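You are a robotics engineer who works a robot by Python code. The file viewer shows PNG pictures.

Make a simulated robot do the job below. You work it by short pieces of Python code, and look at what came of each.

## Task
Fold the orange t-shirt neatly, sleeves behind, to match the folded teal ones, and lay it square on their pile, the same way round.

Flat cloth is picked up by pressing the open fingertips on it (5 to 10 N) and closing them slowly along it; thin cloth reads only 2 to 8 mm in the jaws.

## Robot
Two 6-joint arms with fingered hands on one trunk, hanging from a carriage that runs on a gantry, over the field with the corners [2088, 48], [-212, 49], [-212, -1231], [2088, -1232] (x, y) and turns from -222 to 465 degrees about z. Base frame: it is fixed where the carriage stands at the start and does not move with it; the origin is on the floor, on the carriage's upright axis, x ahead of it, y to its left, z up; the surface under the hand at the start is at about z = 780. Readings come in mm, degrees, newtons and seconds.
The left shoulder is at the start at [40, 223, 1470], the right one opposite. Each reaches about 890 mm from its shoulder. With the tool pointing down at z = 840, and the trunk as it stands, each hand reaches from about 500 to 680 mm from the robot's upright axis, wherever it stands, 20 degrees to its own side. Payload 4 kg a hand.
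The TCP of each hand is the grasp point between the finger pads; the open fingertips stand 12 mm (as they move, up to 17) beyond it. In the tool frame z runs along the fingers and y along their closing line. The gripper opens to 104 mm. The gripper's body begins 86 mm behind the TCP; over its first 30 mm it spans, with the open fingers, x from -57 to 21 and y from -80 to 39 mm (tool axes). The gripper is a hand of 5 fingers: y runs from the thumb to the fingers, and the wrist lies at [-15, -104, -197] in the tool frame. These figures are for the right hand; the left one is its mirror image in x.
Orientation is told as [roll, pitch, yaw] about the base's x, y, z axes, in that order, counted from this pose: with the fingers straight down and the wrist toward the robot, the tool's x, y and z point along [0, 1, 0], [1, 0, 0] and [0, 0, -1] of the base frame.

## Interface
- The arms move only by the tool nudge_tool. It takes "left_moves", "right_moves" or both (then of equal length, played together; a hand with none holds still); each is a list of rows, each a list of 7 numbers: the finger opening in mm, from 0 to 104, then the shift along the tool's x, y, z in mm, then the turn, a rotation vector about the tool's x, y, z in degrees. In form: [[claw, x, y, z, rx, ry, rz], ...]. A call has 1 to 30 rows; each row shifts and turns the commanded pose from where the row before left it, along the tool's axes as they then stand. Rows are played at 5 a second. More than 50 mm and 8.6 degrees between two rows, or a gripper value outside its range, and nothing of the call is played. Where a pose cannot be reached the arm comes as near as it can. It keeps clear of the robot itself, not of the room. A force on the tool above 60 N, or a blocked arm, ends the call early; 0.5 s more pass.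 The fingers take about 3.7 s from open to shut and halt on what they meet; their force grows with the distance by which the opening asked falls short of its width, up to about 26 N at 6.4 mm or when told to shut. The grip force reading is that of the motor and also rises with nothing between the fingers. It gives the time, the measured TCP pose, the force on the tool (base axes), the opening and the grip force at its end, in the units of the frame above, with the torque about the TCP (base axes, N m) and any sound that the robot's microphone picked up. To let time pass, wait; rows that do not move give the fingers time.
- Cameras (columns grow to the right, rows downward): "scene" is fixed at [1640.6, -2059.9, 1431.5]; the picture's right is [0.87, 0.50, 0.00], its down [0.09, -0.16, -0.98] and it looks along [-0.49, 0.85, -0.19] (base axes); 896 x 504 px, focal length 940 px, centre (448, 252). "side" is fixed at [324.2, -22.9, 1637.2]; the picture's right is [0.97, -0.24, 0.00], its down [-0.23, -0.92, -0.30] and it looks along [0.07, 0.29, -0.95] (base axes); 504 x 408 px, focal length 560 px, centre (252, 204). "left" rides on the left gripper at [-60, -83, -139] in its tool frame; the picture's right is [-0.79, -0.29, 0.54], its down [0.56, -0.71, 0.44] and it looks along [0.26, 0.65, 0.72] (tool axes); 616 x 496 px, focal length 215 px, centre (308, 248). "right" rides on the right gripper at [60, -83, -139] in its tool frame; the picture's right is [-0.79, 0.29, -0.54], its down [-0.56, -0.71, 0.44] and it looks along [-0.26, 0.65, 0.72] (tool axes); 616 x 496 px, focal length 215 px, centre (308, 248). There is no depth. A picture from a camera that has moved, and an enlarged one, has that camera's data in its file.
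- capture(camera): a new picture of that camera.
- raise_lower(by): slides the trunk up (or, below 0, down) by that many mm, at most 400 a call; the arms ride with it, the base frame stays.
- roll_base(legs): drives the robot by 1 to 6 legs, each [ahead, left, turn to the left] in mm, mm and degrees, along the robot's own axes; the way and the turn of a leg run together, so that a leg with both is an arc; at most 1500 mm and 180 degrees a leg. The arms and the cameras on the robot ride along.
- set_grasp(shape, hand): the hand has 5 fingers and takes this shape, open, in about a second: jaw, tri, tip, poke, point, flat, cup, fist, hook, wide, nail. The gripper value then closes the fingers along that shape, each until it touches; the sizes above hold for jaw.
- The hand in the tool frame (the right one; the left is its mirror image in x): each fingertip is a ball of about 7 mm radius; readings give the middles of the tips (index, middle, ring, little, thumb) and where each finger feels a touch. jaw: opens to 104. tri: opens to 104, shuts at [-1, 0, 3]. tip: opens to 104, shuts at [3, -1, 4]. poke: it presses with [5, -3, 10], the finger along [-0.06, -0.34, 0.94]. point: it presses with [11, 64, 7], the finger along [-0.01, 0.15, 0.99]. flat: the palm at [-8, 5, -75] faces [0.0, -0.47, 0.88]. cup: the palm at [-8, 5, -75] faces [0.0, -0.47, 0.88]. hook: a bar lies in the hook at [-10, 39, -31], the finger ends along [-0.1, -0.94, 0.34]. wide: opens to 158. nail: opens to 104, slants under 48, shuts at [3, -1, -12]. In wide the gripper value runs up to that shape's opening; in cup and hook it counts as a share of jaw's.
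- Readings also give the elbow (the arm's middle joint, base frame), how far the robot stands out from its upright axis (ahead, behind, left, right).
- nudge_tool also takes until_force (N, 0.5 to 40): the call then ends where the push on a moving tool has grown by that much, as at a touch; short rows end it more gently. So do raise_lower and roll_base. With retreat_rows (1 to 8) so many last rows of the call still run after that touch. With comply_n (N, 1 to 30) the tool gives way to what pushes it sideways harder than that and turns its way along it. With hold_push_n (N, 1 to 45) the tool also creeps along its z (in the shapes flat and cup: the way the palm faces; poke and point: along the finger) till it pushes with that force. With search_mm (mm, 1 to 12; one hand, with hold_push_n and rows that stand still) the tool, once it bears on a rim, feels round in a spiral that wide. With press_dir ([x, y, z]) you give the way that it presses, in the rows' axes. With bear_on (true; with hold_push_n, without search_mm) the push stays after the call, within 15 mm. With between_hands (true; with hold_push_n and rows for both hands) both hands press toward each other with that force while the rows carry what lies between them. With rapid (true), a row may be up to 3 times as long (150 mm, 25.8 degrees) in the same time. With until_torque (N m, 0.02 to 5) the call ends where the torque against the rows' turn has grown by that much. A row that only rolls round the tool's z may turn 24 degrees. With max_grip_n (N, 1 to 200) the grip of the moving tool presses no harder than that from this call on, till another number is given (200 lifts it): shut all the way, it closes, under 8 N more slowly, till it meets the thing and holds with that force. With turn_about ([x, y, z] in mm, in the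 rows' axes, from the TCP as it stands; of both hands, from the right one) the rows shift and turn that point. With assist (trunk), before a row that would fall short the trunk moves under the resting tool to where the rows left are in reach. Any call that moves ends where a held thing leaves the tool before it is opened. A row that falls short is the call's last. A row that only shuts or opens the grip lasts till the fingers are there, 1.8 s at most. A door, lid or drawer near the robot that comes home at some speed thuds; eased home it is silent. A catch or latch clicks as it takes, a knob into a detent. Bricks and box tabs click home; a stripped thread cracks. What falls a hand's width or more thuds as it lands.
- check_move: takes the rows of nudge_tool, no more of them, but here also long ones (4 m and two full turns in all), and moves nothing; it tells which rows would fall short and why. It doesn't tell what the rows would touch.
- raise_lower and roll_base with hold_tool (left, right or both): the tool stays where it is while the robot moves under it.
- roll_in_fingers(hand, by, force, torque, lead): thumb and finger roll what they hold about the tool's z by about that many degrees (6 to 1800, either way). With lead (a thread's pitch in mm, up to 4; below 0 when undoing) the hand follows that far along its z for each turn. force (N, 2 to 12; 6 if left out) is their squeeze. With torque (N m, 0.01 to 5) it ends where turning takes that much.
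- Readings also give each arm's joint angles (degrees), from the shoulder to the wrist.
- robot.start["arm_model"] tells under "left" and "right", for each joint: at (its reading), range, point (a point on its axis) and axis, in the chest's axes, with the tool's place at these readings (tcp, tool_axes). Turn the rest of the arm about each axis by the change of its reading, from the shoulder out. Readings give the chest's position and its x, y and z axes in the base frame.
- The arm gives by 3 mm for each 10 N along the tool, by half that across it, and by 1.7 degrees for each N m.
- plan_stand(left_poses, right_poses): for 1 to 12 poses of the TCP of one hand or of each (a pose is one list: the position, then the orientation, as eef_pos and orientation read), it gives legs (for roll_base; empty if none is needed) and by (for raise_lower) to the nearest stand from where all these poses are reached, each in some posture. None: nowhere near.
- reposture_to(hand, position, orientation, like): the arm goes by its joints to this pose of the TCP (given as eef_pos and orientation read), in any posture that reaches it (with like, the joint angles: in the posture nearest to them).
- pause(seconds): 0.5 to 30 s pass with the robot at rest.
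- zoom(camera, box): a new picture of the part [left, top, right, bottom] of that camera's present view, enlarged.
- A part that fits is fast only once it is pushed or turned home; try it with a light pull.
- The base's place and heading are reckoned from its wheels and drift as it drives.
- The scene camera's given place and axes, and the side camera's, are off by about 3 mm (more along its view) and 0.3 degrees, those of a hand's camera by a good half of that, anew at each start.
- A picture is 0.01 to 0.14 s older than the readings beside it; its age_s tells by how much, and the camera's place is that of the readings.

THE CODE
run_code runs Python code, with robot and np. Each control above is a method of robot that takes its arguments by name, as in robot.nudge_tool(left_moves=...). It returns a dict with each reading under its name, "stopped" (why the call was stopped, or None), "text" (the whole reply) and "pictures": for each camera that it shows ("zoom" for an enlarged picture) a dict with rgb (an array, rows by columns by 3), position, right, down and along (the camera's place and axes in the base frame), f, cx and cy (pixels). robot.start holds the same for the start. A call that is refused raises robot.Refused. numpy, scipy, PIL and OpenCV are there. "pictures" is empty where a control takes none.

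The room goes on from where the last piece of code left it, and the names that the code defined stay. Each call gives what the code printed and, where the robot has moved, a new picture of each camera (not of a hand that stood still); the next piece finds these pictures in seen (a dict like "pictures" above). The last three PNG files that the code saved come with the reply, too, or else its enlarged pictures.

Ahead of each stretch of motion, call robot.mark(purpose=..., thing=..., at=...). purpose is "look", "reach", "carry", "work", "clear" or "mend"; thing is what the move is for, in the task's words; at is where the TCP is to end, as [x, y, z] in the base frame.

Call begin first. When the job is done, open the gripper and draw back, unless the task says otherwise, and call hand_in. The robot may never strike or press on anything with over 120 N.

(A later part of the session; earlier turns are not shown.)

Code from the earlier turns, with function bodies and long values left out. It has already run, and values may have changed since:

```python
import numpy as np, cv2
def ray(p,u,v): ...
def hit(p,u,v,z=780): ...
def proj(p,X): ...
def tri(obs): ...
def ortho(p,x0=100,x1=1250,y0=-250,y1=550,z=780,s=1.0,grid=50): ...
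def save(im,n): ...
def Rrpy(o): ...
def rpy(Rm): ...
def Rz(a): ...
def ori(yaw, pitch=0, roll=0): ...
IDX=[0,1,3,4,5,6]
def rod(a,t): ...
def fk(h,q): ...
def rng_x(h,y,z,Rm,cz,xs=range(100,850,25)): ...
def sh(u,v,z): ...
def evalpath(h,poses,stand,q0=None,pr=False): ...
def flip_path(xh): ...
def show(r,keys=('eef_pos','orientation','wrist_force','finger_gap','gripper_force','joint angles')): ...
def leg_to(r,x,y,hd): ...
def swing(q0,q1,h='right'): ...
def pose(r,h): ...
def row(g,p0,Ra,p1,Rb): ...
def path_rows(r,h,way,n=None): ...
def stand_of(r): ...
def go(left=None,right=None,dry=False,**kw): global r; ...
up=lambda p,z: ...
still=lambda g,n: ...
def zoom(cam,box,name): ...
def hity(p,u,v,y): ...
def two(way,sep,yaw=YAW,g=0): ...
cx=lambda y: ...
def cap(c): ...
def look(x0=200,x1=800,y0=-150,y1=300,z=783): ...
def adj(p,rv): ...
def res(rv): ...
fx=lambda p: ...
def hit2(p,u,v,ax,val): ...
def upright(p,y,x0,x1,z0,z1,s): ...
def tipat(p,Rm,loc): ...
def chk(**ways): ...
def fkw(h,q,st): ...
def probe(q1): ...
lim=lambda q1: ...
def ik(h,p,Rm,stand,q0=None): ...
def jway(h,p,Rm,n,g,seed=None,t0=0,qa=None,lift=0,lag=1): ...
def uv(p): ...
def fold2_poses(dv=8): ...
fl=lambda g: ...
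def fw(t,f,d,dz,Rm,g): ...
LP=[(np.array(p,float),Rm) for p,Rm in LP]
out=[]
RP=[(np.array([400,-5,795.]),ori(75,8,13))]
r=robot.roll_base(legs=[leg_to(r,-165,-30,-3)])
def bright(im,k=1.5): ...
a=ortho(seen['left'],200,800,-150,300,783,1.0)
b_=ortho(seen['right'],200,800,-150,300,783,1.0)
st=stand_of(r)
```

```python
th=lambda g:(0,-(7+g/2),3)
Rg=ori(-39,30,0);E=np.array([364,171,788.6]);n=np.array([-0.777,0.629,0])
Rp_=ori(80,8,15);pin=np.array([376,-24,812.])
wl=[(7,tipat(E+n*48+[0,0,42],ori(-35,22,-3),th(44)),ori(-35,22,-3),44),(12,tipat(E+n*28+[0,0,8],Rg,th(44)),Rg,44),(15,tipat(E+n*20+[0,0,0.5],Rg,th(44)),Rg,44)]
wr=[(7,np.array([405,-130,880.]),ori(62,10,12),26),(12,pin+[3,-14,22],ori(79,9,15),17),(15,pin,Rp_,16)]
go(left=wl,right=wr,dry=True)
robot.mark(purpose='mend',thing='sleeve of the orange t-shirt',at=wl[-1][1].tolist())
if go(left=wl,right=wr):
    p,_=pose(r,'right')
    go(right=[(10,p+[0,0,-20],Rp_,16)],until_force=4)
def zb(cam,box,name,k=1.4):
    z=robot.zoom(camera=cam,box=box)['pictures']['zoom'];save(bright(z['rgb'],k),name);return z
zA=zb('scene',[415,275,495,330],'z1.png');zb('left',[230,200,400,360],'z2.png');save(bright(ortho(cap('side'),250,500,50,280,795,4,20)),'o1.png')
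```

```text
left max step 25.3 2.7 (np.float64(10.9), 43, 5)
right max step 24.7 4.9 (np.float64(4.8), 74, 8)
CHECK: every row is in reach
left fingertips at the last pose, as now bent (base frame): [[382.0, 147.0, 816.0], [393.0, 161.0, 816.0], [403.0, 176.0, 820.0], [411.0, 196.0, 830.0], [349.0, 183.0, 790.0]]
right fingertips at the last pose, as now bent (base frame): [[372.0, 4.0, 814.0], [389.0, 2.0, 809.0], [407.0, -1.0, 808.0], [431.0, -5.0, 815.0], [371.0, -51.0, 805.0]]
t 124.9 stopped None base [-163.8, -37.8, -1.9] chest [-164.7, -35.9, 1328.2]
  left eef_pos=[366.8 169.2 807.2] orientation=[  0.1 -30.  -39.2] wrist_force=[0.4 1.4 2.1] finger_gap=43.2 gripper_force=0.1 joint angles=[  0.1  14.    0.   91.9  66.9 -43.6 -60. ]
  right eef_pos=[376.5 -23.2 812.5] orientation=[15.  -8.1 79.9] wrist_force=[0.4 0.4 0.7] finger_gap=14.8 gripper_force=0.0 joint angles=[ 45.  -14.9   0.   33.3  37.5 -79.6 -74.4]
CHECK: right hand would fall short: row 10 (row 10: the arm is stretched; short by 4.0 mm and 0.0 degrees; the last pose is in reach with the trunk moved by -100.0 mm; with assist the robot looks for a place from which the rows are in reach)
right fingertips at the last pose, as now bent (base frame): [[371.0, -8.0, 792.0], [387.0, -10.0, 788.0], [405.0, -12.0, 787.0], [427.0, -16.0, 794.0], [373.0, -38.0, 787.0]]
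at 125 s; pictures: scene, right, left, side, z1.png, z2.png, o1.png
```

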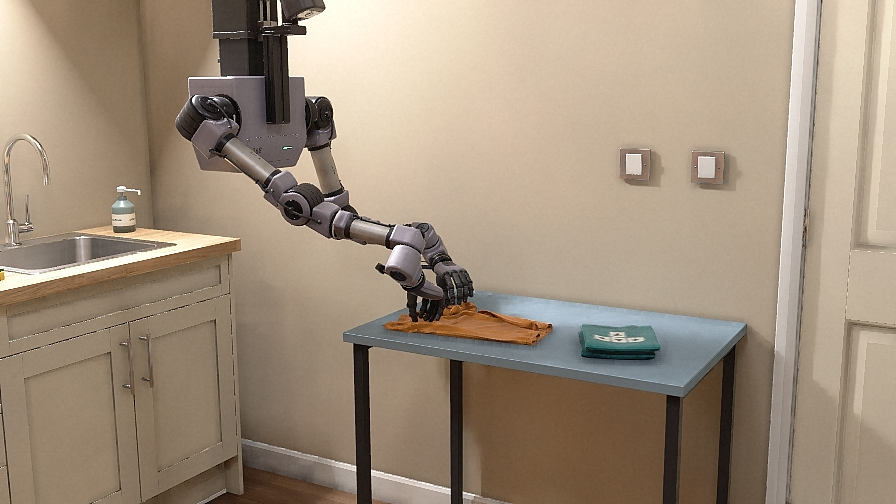

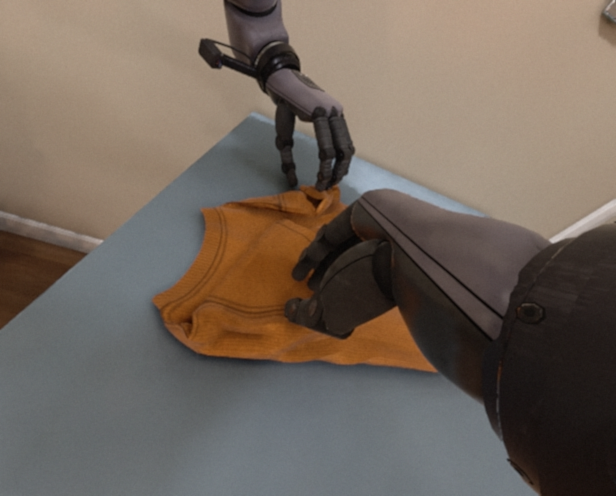

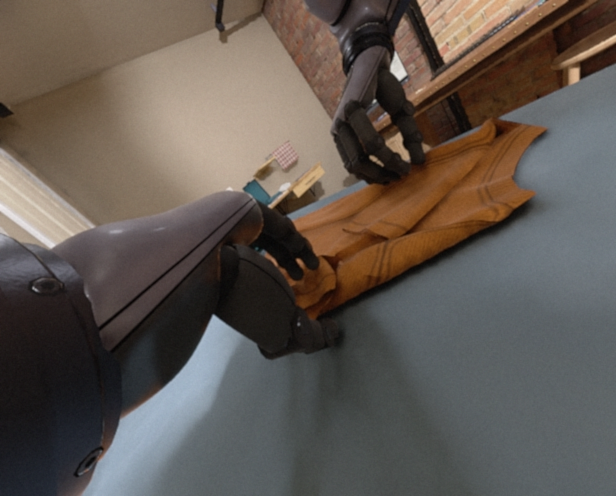

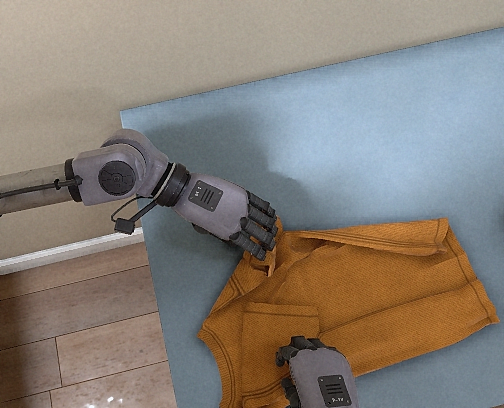

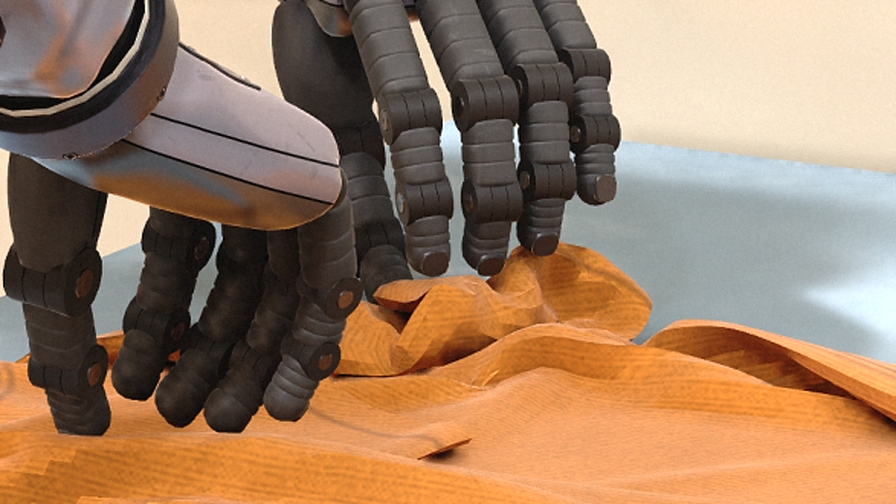

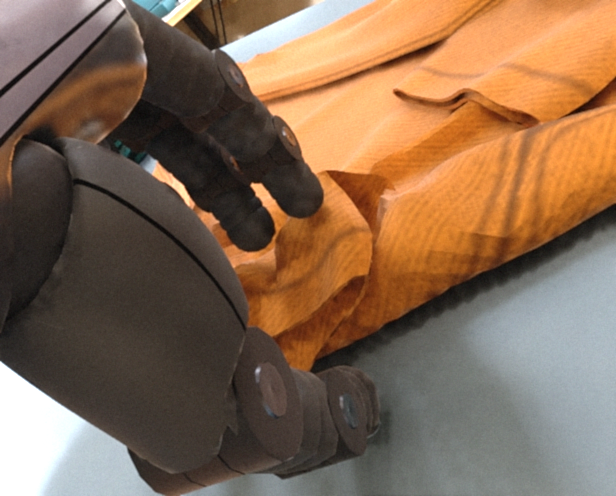

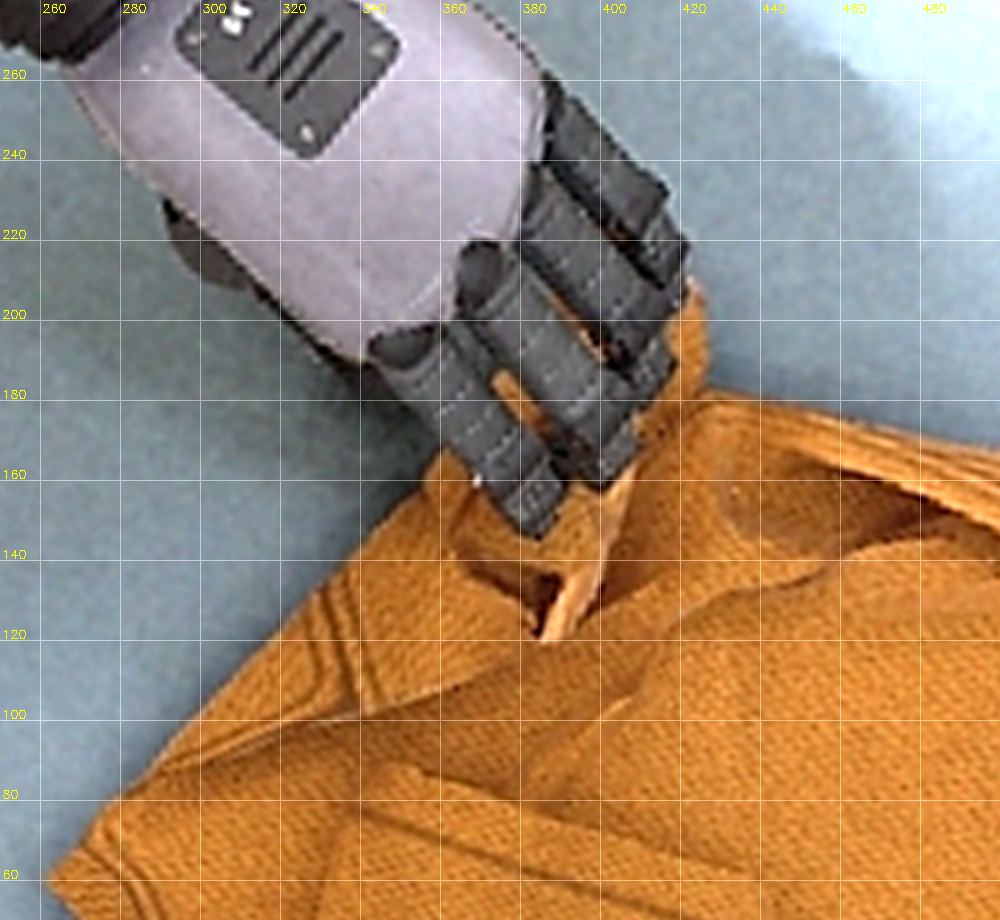

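```python
r=robot.pause(seconds=0.5) if False else r
p,_=pose(r,'right');print(p)
wr=[(3,p+[-7,0,-6],Rp_,16),(9,p+[-9,0,-19],Rp_,16)]
print(chk(right=wr))
robot.mark(purpose='mend',thing='orange t-shirt',at=wr[-1][1].tolist())
go(right=wr,until_force=4)
print(r['left_fingertips'])
zL=robot.zoom(camera='left',box=[260,230,380,360])['pictures']['zoom'];save(bright(zL['rgb'],1.5),'z2.png')
zR=zb('right',[255,150,365,230],'z1.png')
```

```text
[376.5 -23.2 812.5]
every row is in reach
t 127.2 stopped stopped in row 9 (right hand): the force on the tool changed by as much as was asked; the commanded pose now lies on the row's line, as far along as the tool got base [-163.8, -37.8, -1.9] chest [-164.5, -36.0, 1328.2]
  left eef_pos=[367.1 168.9 808.3] orientation=[  0.  -30.  -39.1] wrist_force=[0.9 0.6 1.5] finger_gap=44.2 gripper_force=0.0 joint angles=[  0.1  14.    0.   92.1  66.8 -43.7 -59.7]
  right eef_pos=[368.3 -23.7 798.1] orientation=[15.  -8.  79.8] wrist_force=[0.3 0.7 2.8] finger_gap=18.0 gripper_force=0.0 joint angles=[ 43.7 -14.8   0.   32.8  37.4 -78.3 -75.6]
[[-7.6, 28.7, 3.9], [10.2, 29.3, 4.0], [27.9, 28.8, 0.3], [49.4, 29.6, -11.6], [-0.1, -31.2, 3.0]]
at 127 s; pictures: scene, right, side, z2.png, z1.png
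```

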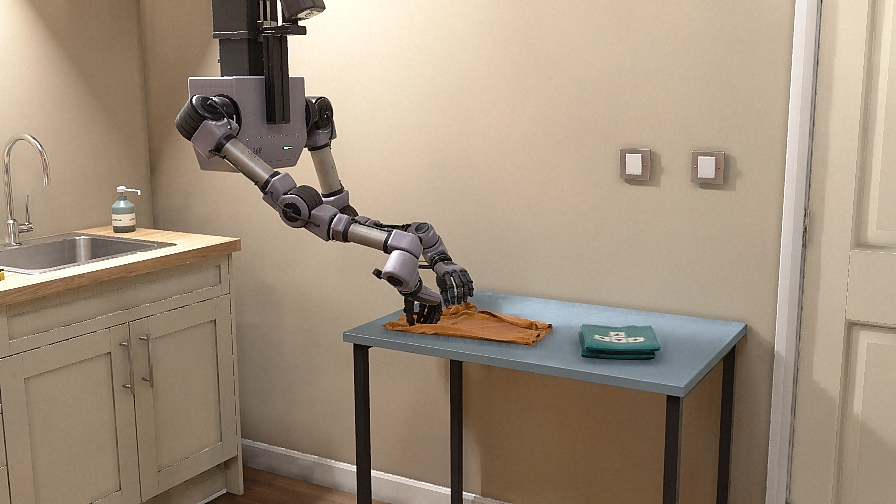

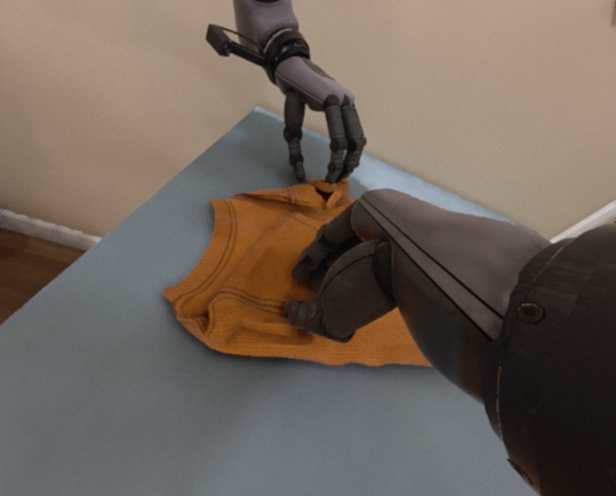

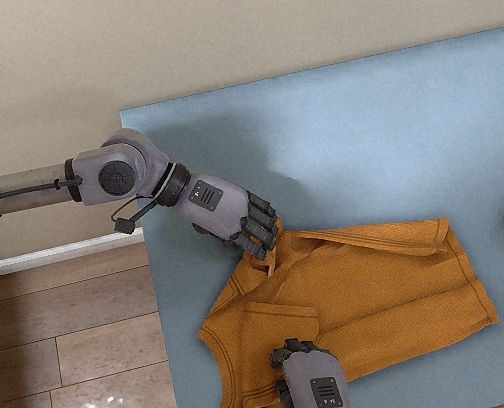

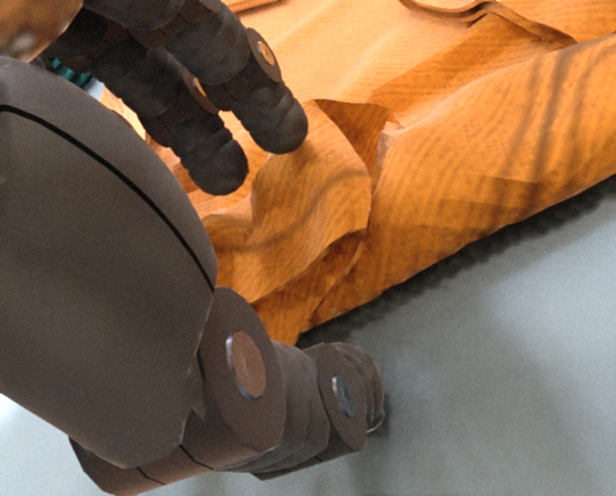

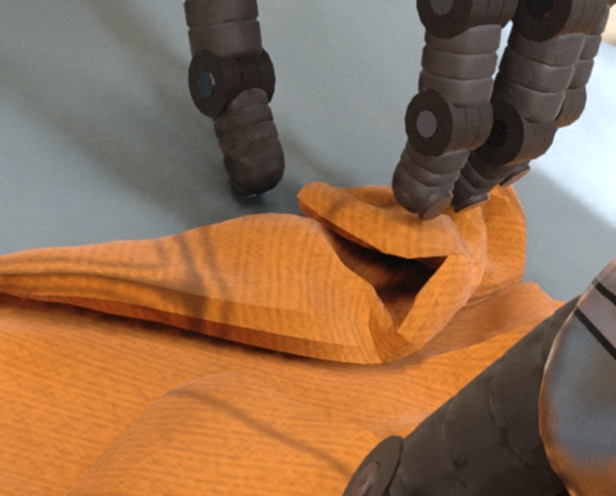

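```python
print('corner',tri([(zL,366,232),(zR,300,196)]),'\nbend',tri([(zL,314,101),(zR,447,258)]),'\nthumb check',tri([(zL,352,385),(zR,253,172)]))
pL,RL=pose(r,'left');print('thumb',pL+RL@np.array(r['left_fingertips'][4]),'index',pL+RL@np.array(r['left_fingertips'][0]))
for (u,v) in ((340,240),(300,270),(260,300)):print((u,v),[hit(zL,u,v,z).round() for z in (796,800,804)])
for (u,v) in ((355,265),(325,300),(303,330)):print('low',(u,v),[hit(zL,u,v,z).round() for z in (783,788,793)])
```

```text
corner (array([356.8, 156.7, 798.9]), [array([-1.3, -0.5]), array([-1. ,  0.6])]) 
bend (array([390.9, 130.7, 811.3]), [array([1.2, 0.5]), array([ 1.1, -1. ])]) 
thumb check (array([345.8, 182.7, 788.1]), [array([0.6, 0.2]), array([ 0.3, -0.3])])
thumb [347.2 184.9 790.1] index [383.1 146.1 819.3]
(340, 240) [array([367., 158., 796.]), array([361., 161., 800.]), array([354., 163., 804.])]
(300, 270) [array([373., 168., 796.]), array([366., 170., 800.]), array([359., 172., 804.])]
(260, 300) [array([378., 177., 796.]), array([371., 179., 800.]), array([364., 180., 804.])]
low (355, 265) [array([377., 156., 783.]), array([369., 159., 788.]), array([361., 161., 793.])]
low (325, 300) [array([378., 167., 783.]), array([370., 169., 788.]), array([362., 171., 793.])]
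low (303, 330) [array([378., 175., 783.]), array([370., 177., 788.]), array([362., 179., 793.])]
at 127 s; pictures: none, as the robot has not moved
```

```python
E=np.array([365,168,792.3]);n=np.array([-0.8,0.6,0]);Rg=ori(-37,37,0)
wl=[(7,tipat(E+n*3,Rg,th(18)),Rg,18)]
robot.mark(purpose='mend',thing='sleeve of the orange t-shirt',at=wl[-1][1].tolist())
go(left=wl)
zb('left',[260,230,380,360],'z1.png',1.5)
pe=tipat(E+n*0+[0,0,1.5],Rg,(0,-5,3))
go(left=[(1,pose(r,'left')[0]*0.6+pe*0.4,Rg,12),(2,pe,Rg,0),(4,pe,Rg,0)])
zb('left',[260,230,380,360],'z2.png',1.5);zb('right',[255,150,365,230],'z3.png')
```

```text
t 129.2 stopped None base [-163.8, -37.8, -1.9] chest [-164.6, -36.0, 1328.2]
  left eef_pos=[371.5 163.5 803.4] orientation=[ -0.2 -36.6 -37.1] wrist_force=[ 0.4  1.1 -0.1] finger_gap=17.2 gripper_force=11.4 joint angles=[ -0.5  14.7   0.   88.6  80.  -38.  -71. ]
  right eef_pos=[368.2 -23.5 798.4] orientation=[15.  -8.1 79.8] wrist_force=[0.7 0.8 3.3] finger_gap=17.0 gripper_force=0.1 joint angles=[ 43.7 -14.8   0.   32.8  37.4 -78.4 -75.6]
t 130.6 stopped None base [-163.8, -37.8, -1.9] chest [-164.6, -36.0, 1328.2]
  left eef_pos=[366.3 166.7 799.5] orientation=[  0.2 -37.3 -36.8] wrist_force=[ 0.   1.1 -0.5] finger_gap=7.0 gripper_force=25.9 joint angles=[ -1.5  15.3   0.   88.5  82.7 -36.9 -73.4]
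  right eef_pos=[368.3 -23.5 798.4] orientation=[15.  -8.1 79.9] wrist_force=[0.7 0.8 3. ] finger_gap=17.5 gripper_force=0.0 joint angles=[ 43.8 -14.8   0.   32.8  37.4 -78.4 -75.6]
at 131 s; pictures: scene, left, side, z1.png, z2.png, z3.png
```

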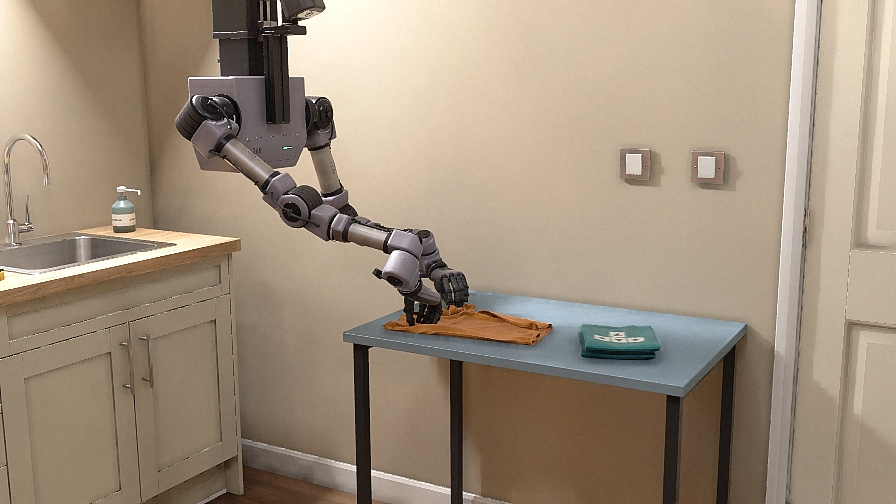

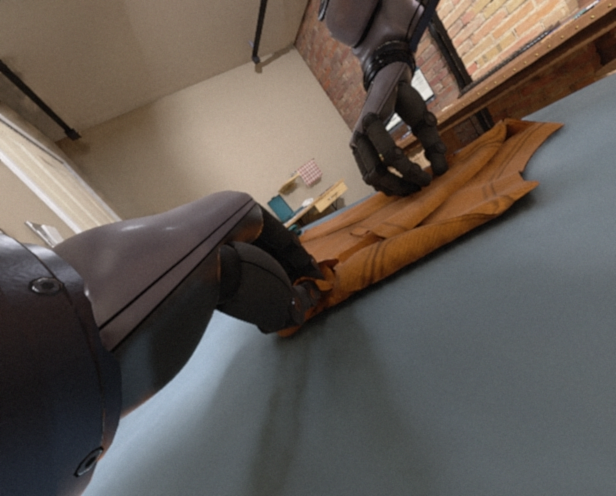

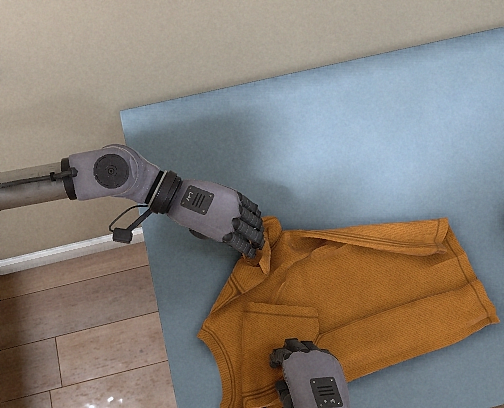

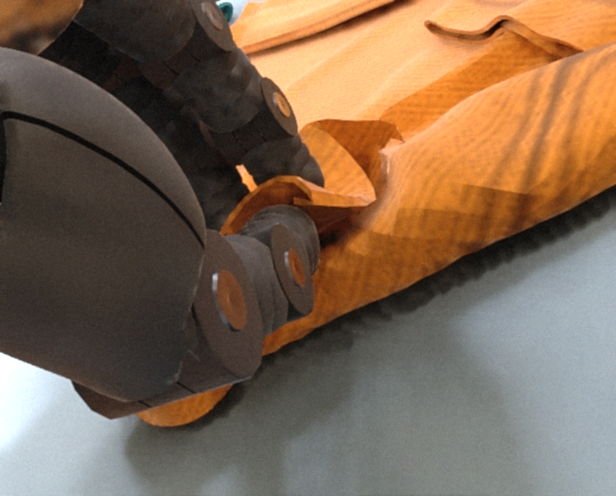

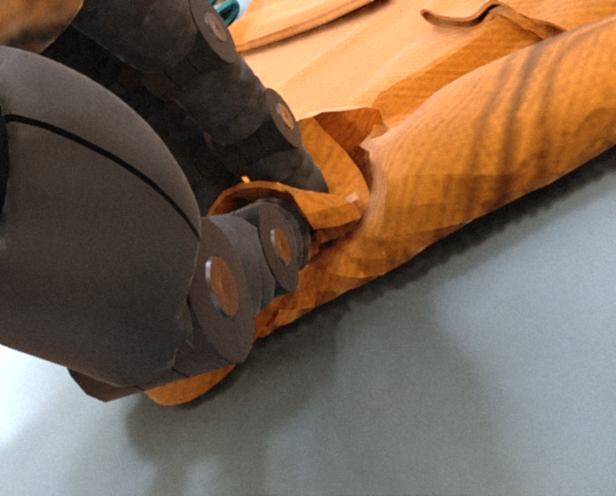

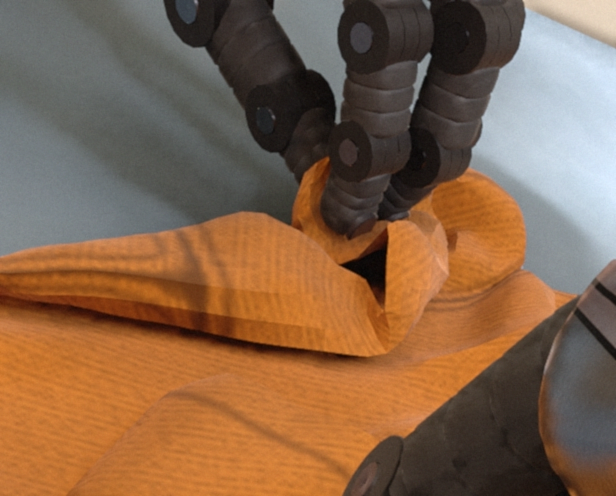

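```python
wl=[(3,np.array([364,172,822.]),ori(-41,35,0),0),(9,np.array([358,212,852.]),ori(-60,30,0),0),(13,np.array([357,242,846.]),ori(-72,28,0),0)]
go(left=wl,dry=True)
robot.mark(purpose='mend',thing='sleeve of the orange t-shirt',at=wl[-1][1].tolist())
go(left=wl)
zb('scene',[390,270,520,345],'z1.png');zb('right',[190,90,380,250],'z2.png');save(bright(ortho(cap('side'),200,800,-100,330,786,1.6)),'o1.png')
```

```text
left max step 9.6 3.3 (np.float64(26.9), 39, 5)
CHECK: every row is in reach
left fingertips at the last pose, as now bent (base frame): [[354.0, 231.0, 848.0], [370.0, 235.0, 848.0], [383.0, 246.0, 848.0], [399.0, 256.0, 859.0], [358.0, 241.0, 849.0]]
t 137.0 stopped None base [-167.8, -35.6, -1.8] chest [-166.2, -40.3, 1328.6]
  left eef_pos=[356.4 230.5 845.1] orientation=[  0.1 -28.9 -72.2] wrist_force=[-0.1  0.5 -0.9] finger_gap=6.0 gripper_force=26.1 joint angles=[ 18.2  27.9   0.   70.7  91.5 -80.3 -84.8]
  right eef_pos=[366.2 -30.8 797.9] orientation=[15.  -7.6 80.3] wrist_force=[0.5 1.4 4.8] finger_gap=15.5 gripper_force=0.1 joint angles=[ 44.6 -14.8   0.   31.3  37.4 -78.1 -76.3]
at 137 s; hardest press of base, trunk or arm so far: 38 N; pictures: scene, right, left, side, z1.png, z2.png, o1.png
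```

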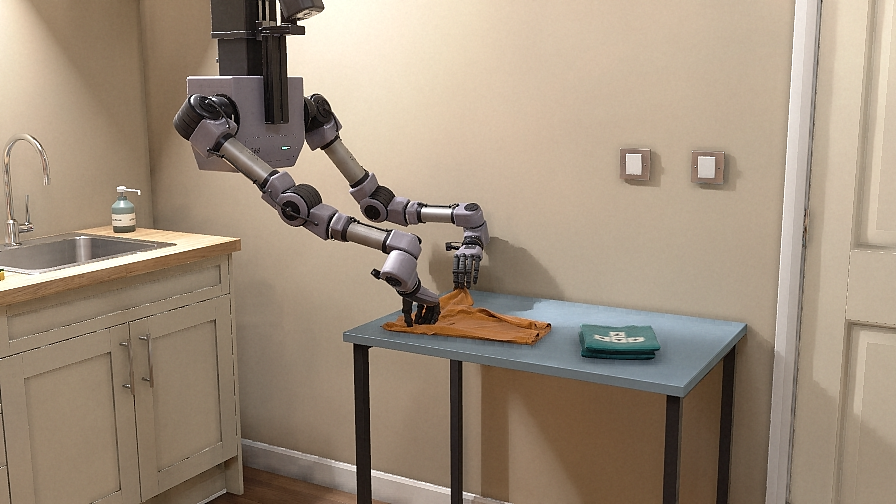

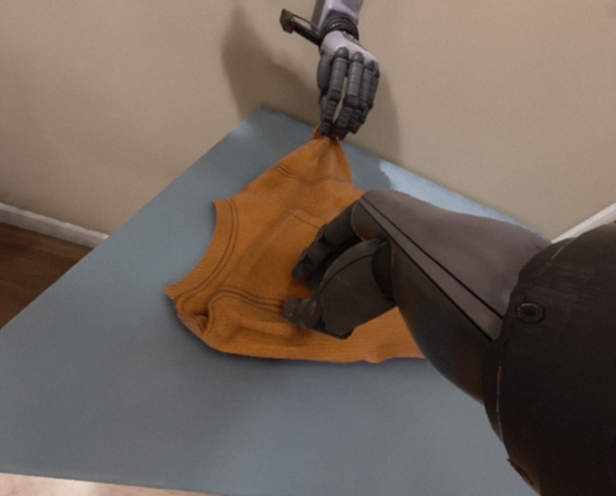

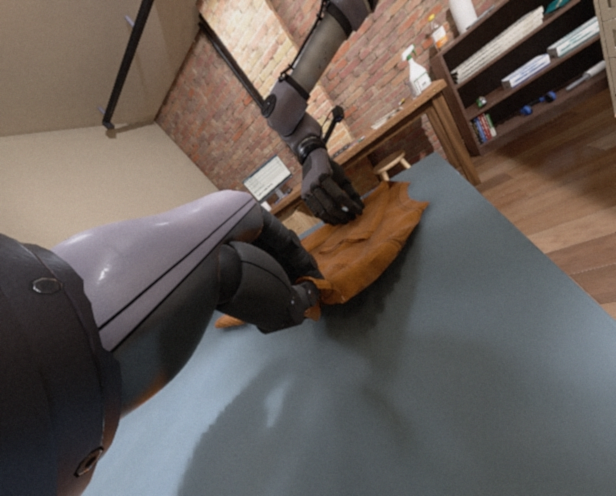

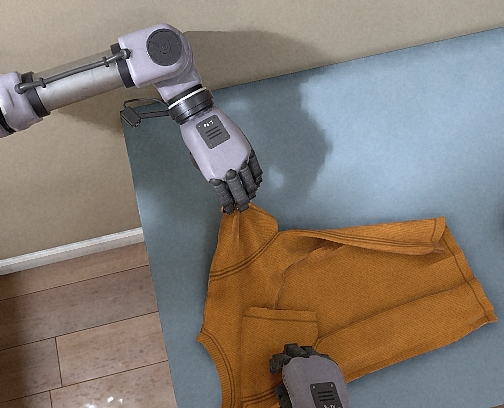

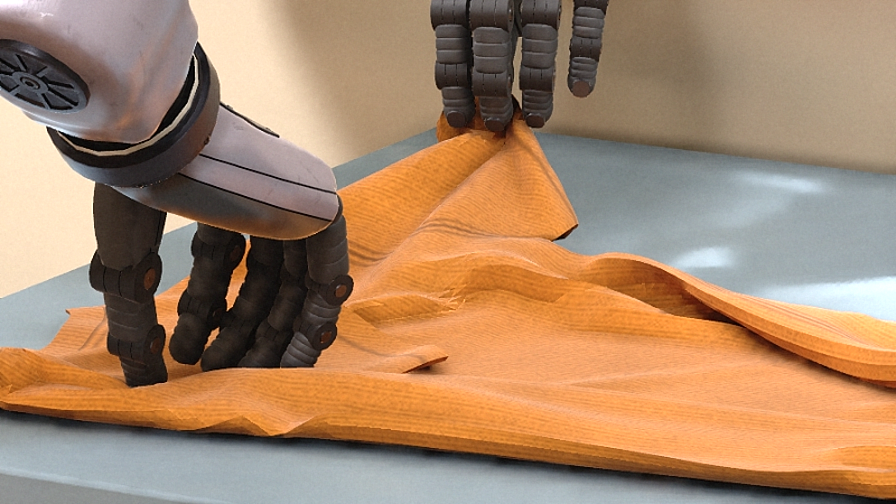

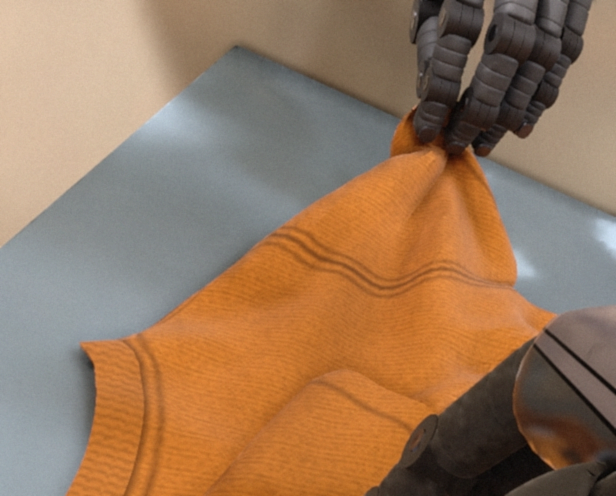

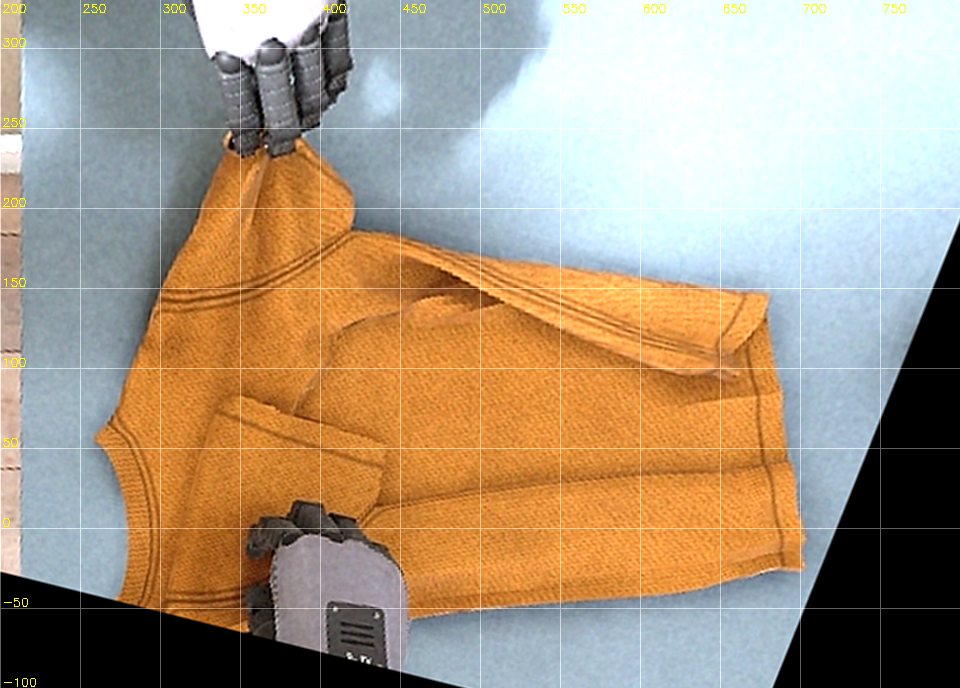

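```python
def clearance(h,way):
    rows,poses=path_rows(r,h,way);q=np.array(r[h+'_joint angles'])[IDX];st=stand_of(r);ys=[];zs=[]
    for p,Rm in poses:
        q,e,mg,P=ik(h,p,Rm,st,q);ys.append(P[2:,1].max());zs.append(P[2:,2].min())
    return np.round(ys),round(min(zs))
TH=7.5;U=np.array([np.cos(np.radians(TH)),np.sin(np.radians(TH))]);V=np.array([-U[1],U[0]]);U3=np.r_[U,0];V3=np.r_[V,0];O=np.array([263.5,1.5])
pL,RL=pose(r,'left');pR,RR=pose(r,'right');print(uv(pL),'wrist now',ik('left',pL,RL,stand_of(r),np.array(r['left_joint angles'])[IDX])[3][2:].round())
wl=[(3,np.array([357,212,864.]),ori(-72,17,0),0),(8,sh(118,148,903),ori(-73,10,-3),0),(12,sh(118,92,914),ori(-73,6,-6),0)]
wr=[(1,pR+[0,0,0],RR,16),(4,pR+[0,-2,22],RR,16),(12,np.array([415,-175,872.]),ori(62,8,10),28)]
print(clearance('left',wl));go(left=wl,right=wr,dry=True)
robot.mark(purpose='work',thing='sleeve of the orange t-shirt',at=wl[-1][1].tolist())
go(left=wl,right=wr);print('aim',wl[-1][1],wr[-1][1])
zb('scene',[380,250,580,355],'z1.png')
```

```text
[122.  214.9] wrist now [[  11.  335. 1048.]
 [ 107.  361. 1022.]
 [ 313.  413.  967.]
 [ 329.  365.  945.]]
(array([399., 384., 366., 356., 343., 330., 317., 302., 288., 272., 255., 237.]), 960)
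left max step 15.6 4.0 (np.float64(14.4), 80, 6)
right max step 31.4 2.5 (np.float64(2.2), 79, 7)
CHECK: every row is in reach
left fingertips at the last pose, as now bent (base frame): [[366.0, 108.0, 912.0], [382.0, 111.0, 910.0], [396.0, 121.0, 911.0], [414.0, 127.0, 921.0], [372.0, 117.0, 915.0]]
right fingertips at the last pose, as now bent (base frame): [[416.0, -152.0, 870.0], [431.0, -159.0, 868.0], [447.0, -167.0, 869.0], [466.0, -177.0, 877.0], [408.0, -181.0, 866.0]]
t 140.0 stopped None base [-163.0, -30.7, -2.0] chest [-164.9, -35.8, 1328.2]
  left eef_pos=[370.1 118.7 913.5] orientation=[ -6.   -5.  -72.7] wrist_force=[0.  0.7 0.3] finger_gap=3.2 gripper_force=25.9 joint angles=[  25.2    4.5    0.    90.3   46.7 -100.9  -55.2]
  right eef_pos=[ 415.9 -168.8  871.1] orientation=[10.1 -8.5 61.7] wrist_force=[-0.5  0.2  0.4] finger_gap=26.8 gripper_force=0.0 joint angles=[ 33.   -1.7   0.   68.4  42.8 -86.7 -57. ]
aim [368.5 108.1 914. ] [ 415. -175.  872.]
at 140 s; hardest press of base, trunk or arm so far: 39 N; pictures: scene, right, left, side, z1.png
```

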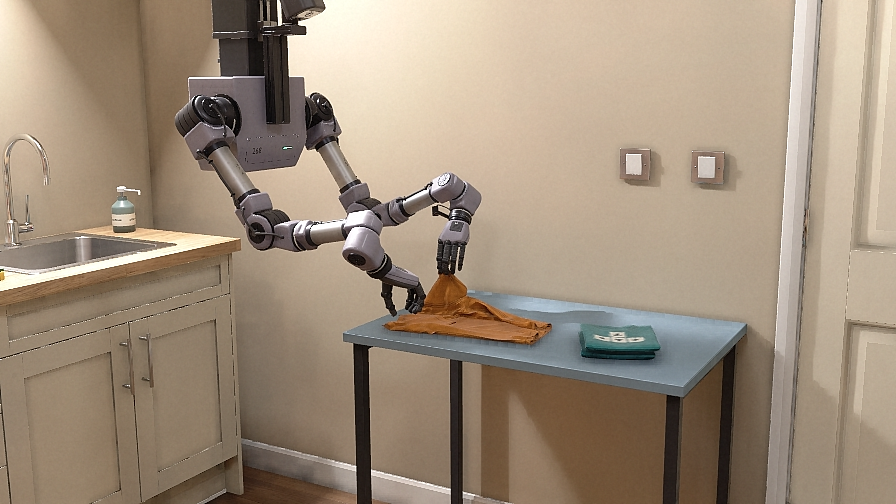

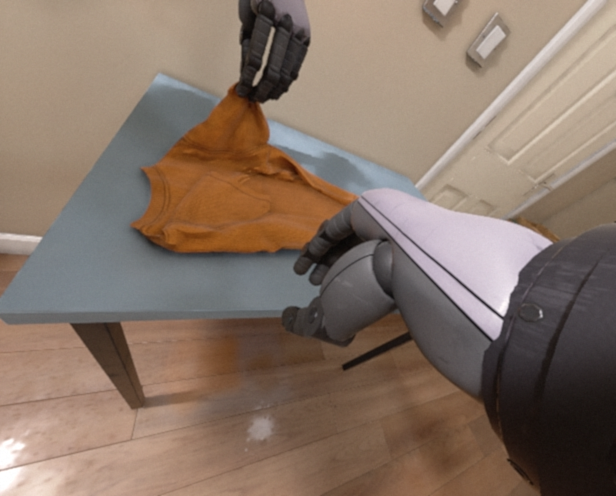

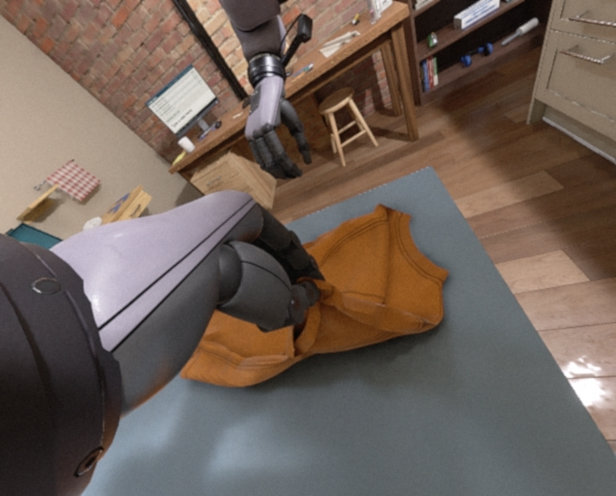

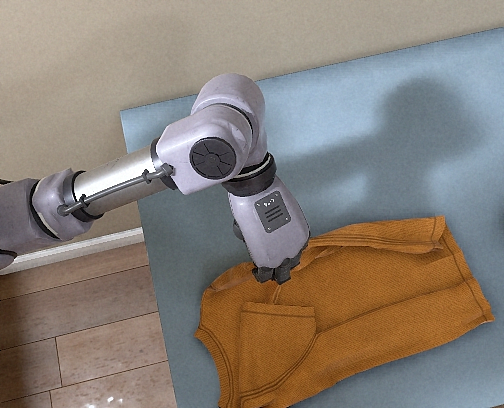

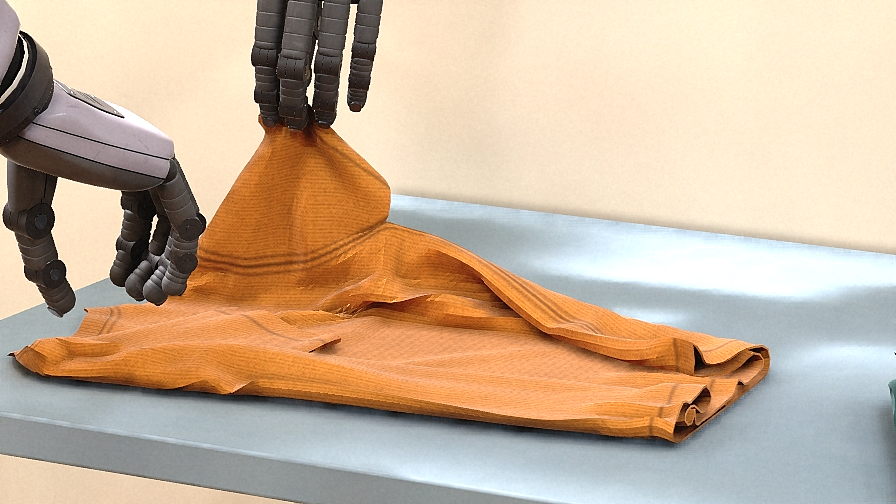

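```python
wl=[(5,sh(118,45,902),ori(-71,2,-7),0),(10,sh(118,-5,866),ori(-68,-4,-8),0),(15,sh(118,-30,822),ori(-66,-10,-8),0)]
go(left=wl,dry=True)
robot.mark(purpose='work',thing='sleeve of the orange t-shirt',at=wl[-1][1].tolist())
go(left=wl)
zb('scene',[380,270,580,355],'z1.png');save(bright(ortho(cap('left'),200,800,-150,250,788,1.5)),'o2.png');save(bright(ortho(cap('side'),200,800,-150,250,788,1.5)),'o1.png')
```

```text
left max step 13.3 1.4 (np.float64(-0.9), 84, 3)
CHECK: left hand would fall short: row 13, 14, 15 (row 13: the arm would meet the robot's body; short by 9.0 mm and 1.0 degrees; another posture of the arm reaches the last pose; with assist the robot looks for a place from which the rows are in reach)
left fingertips at the last pose, as now bent (base frame): [[381.0, -24.0, 818.0], [396.0, -18.0, 815.0], [408.0, -6.0, 817.0], [427.0, 0.0, 826.0], [386.0, -14.0, 822.0]]
CHECK: left hand would fall short: row 13, 14, 15 (row 13: the arm would meet the robot's body; short by 9.0 mm and 1.0 degrees; another posture of the arm reaches the last pose; with assist the robot looks for a place from which the rows are in reach)
left fingertips at the last pose, as now bent (base frame): [[381.0, -24.0, 818.0], [396.0, -18.0, 815.0], [408.0, -6.0, 817.0], [427.0, 0.0, 826.0], [386.0, -14.0, 822.0]]
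at 140 s; hardest press of base, trunk or arm so far: 39 N; pictures: scene, side, z1.png, o2.png, o1.png
```

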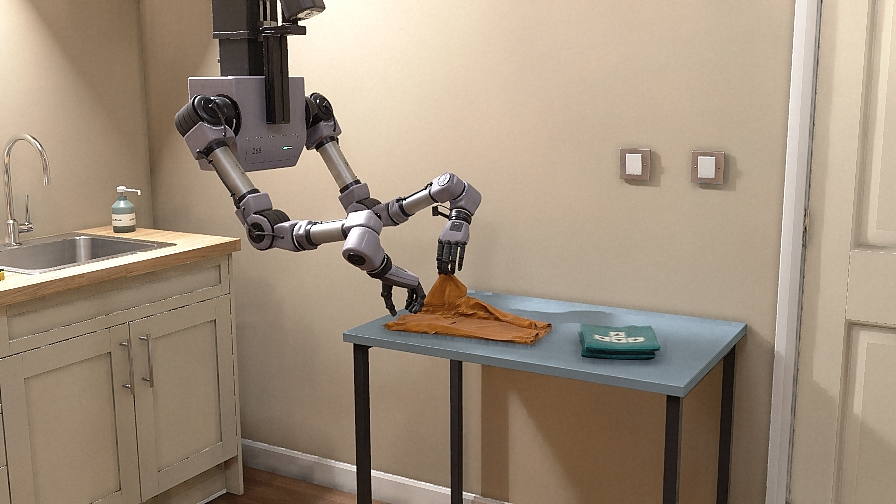

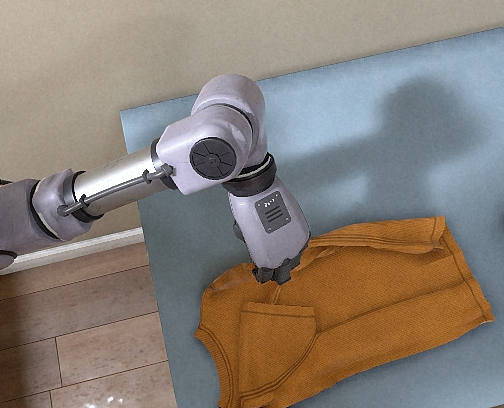

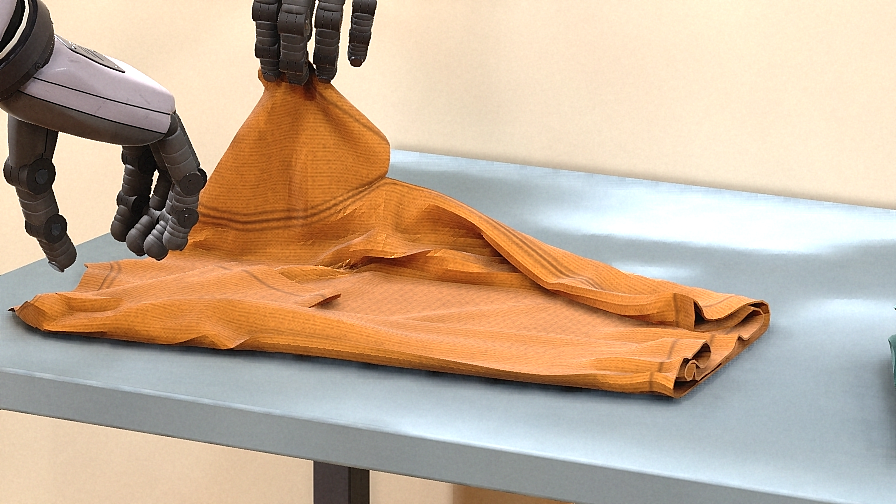

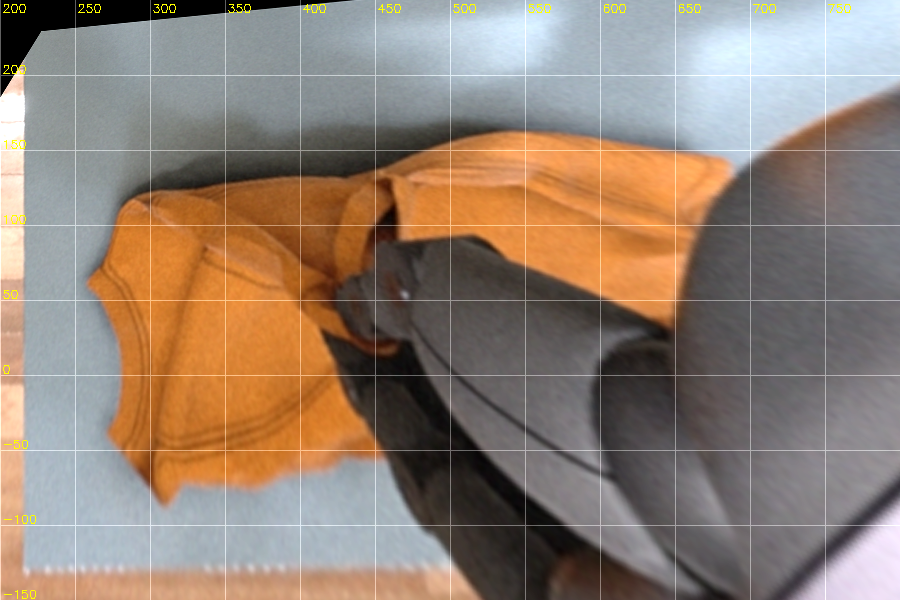

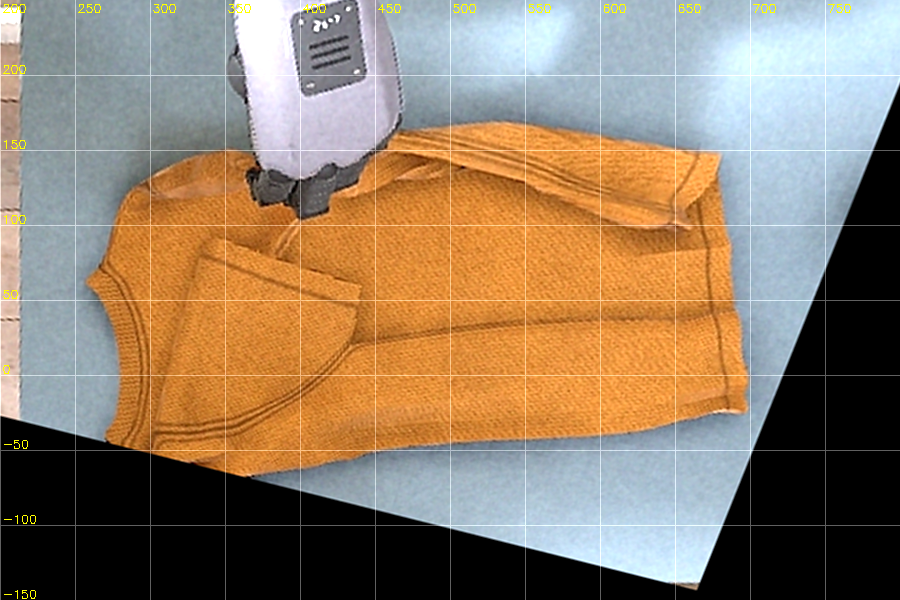

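```python
def setframe(o,th_):
    global O,TH,U,V,U3,V3
    TH=th_;U=np.array([np.cos(np.radians(TH)),np.sin(np.radians(TH))]);V=np.array([-U[1],U[0]]);U3=np.r_[U,0];V3=np.r_[V,0];O=np.array(o,float)
setframe((264,9),6.8)
wl=[(5,sh(118,45,902),ori(-72,3,-7),0),(10,sh(118,-5,866),ori(-71,0,-8),0),(15,sh(118,-30,824),ori(-70,-3,-9),0)]
go(left=wl,dry=True)
robot.mark(purpose='work',thing='sleeve of the orange t-shirt',at=wl[-1][1].tolist())
go(left=wl)
zb('scene',[380,270,580,355],'z1.png');save(bright(ortho(cap('left'),200,800,-150,250,788,1.5)),'o2.png');save(bright(ortho(cap('side'),200,800,-150,250,788,1.5)),'o1.png')
```

```text
left max step 13.4 0.7 (np.float64(2.4), 85, 3)
CHECK: every row is in reach
left fingertips at the last pose, as now bent (base frame): [[381.0, -18.0, 821.0], [396.0, -13.0, 818.0], [409.0, -2.0, 819.0], [428.0, 3.0, 828.0], [387.0, -9.0, 824.0]]
t 143.8 stopped None base [-163.0, -30.7, -2.0] chest [-164.8, -36.2, 1328.2]
  left eef_pos=[383.8  -7.8 823.6] orientation=[ -8.9   3.  -70.2] wrist_force=[0.5 0.2 0.2] finger_gap=3.0 gripper_force=25.9 joint angles=[ 31.1 -14.    0.   63.4  21.6 -85.5 -58.7]
  right eef_pos=[ 415.9 -168.9  871. ] orientation=[10.  -8.4 61.8] wrist_force=[ 0.2 -0.2  0.4] finger_gap=27.0 gripper_force=0.0 joint angles=[ 33.   -1.8   0.   68.5  42.7 -86.7 -57. ]
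at 144 s; hardest press of base, trunk or arm so far: 39 N; pictures: scene, left, side, z1.png, o2.png, o1.png
```

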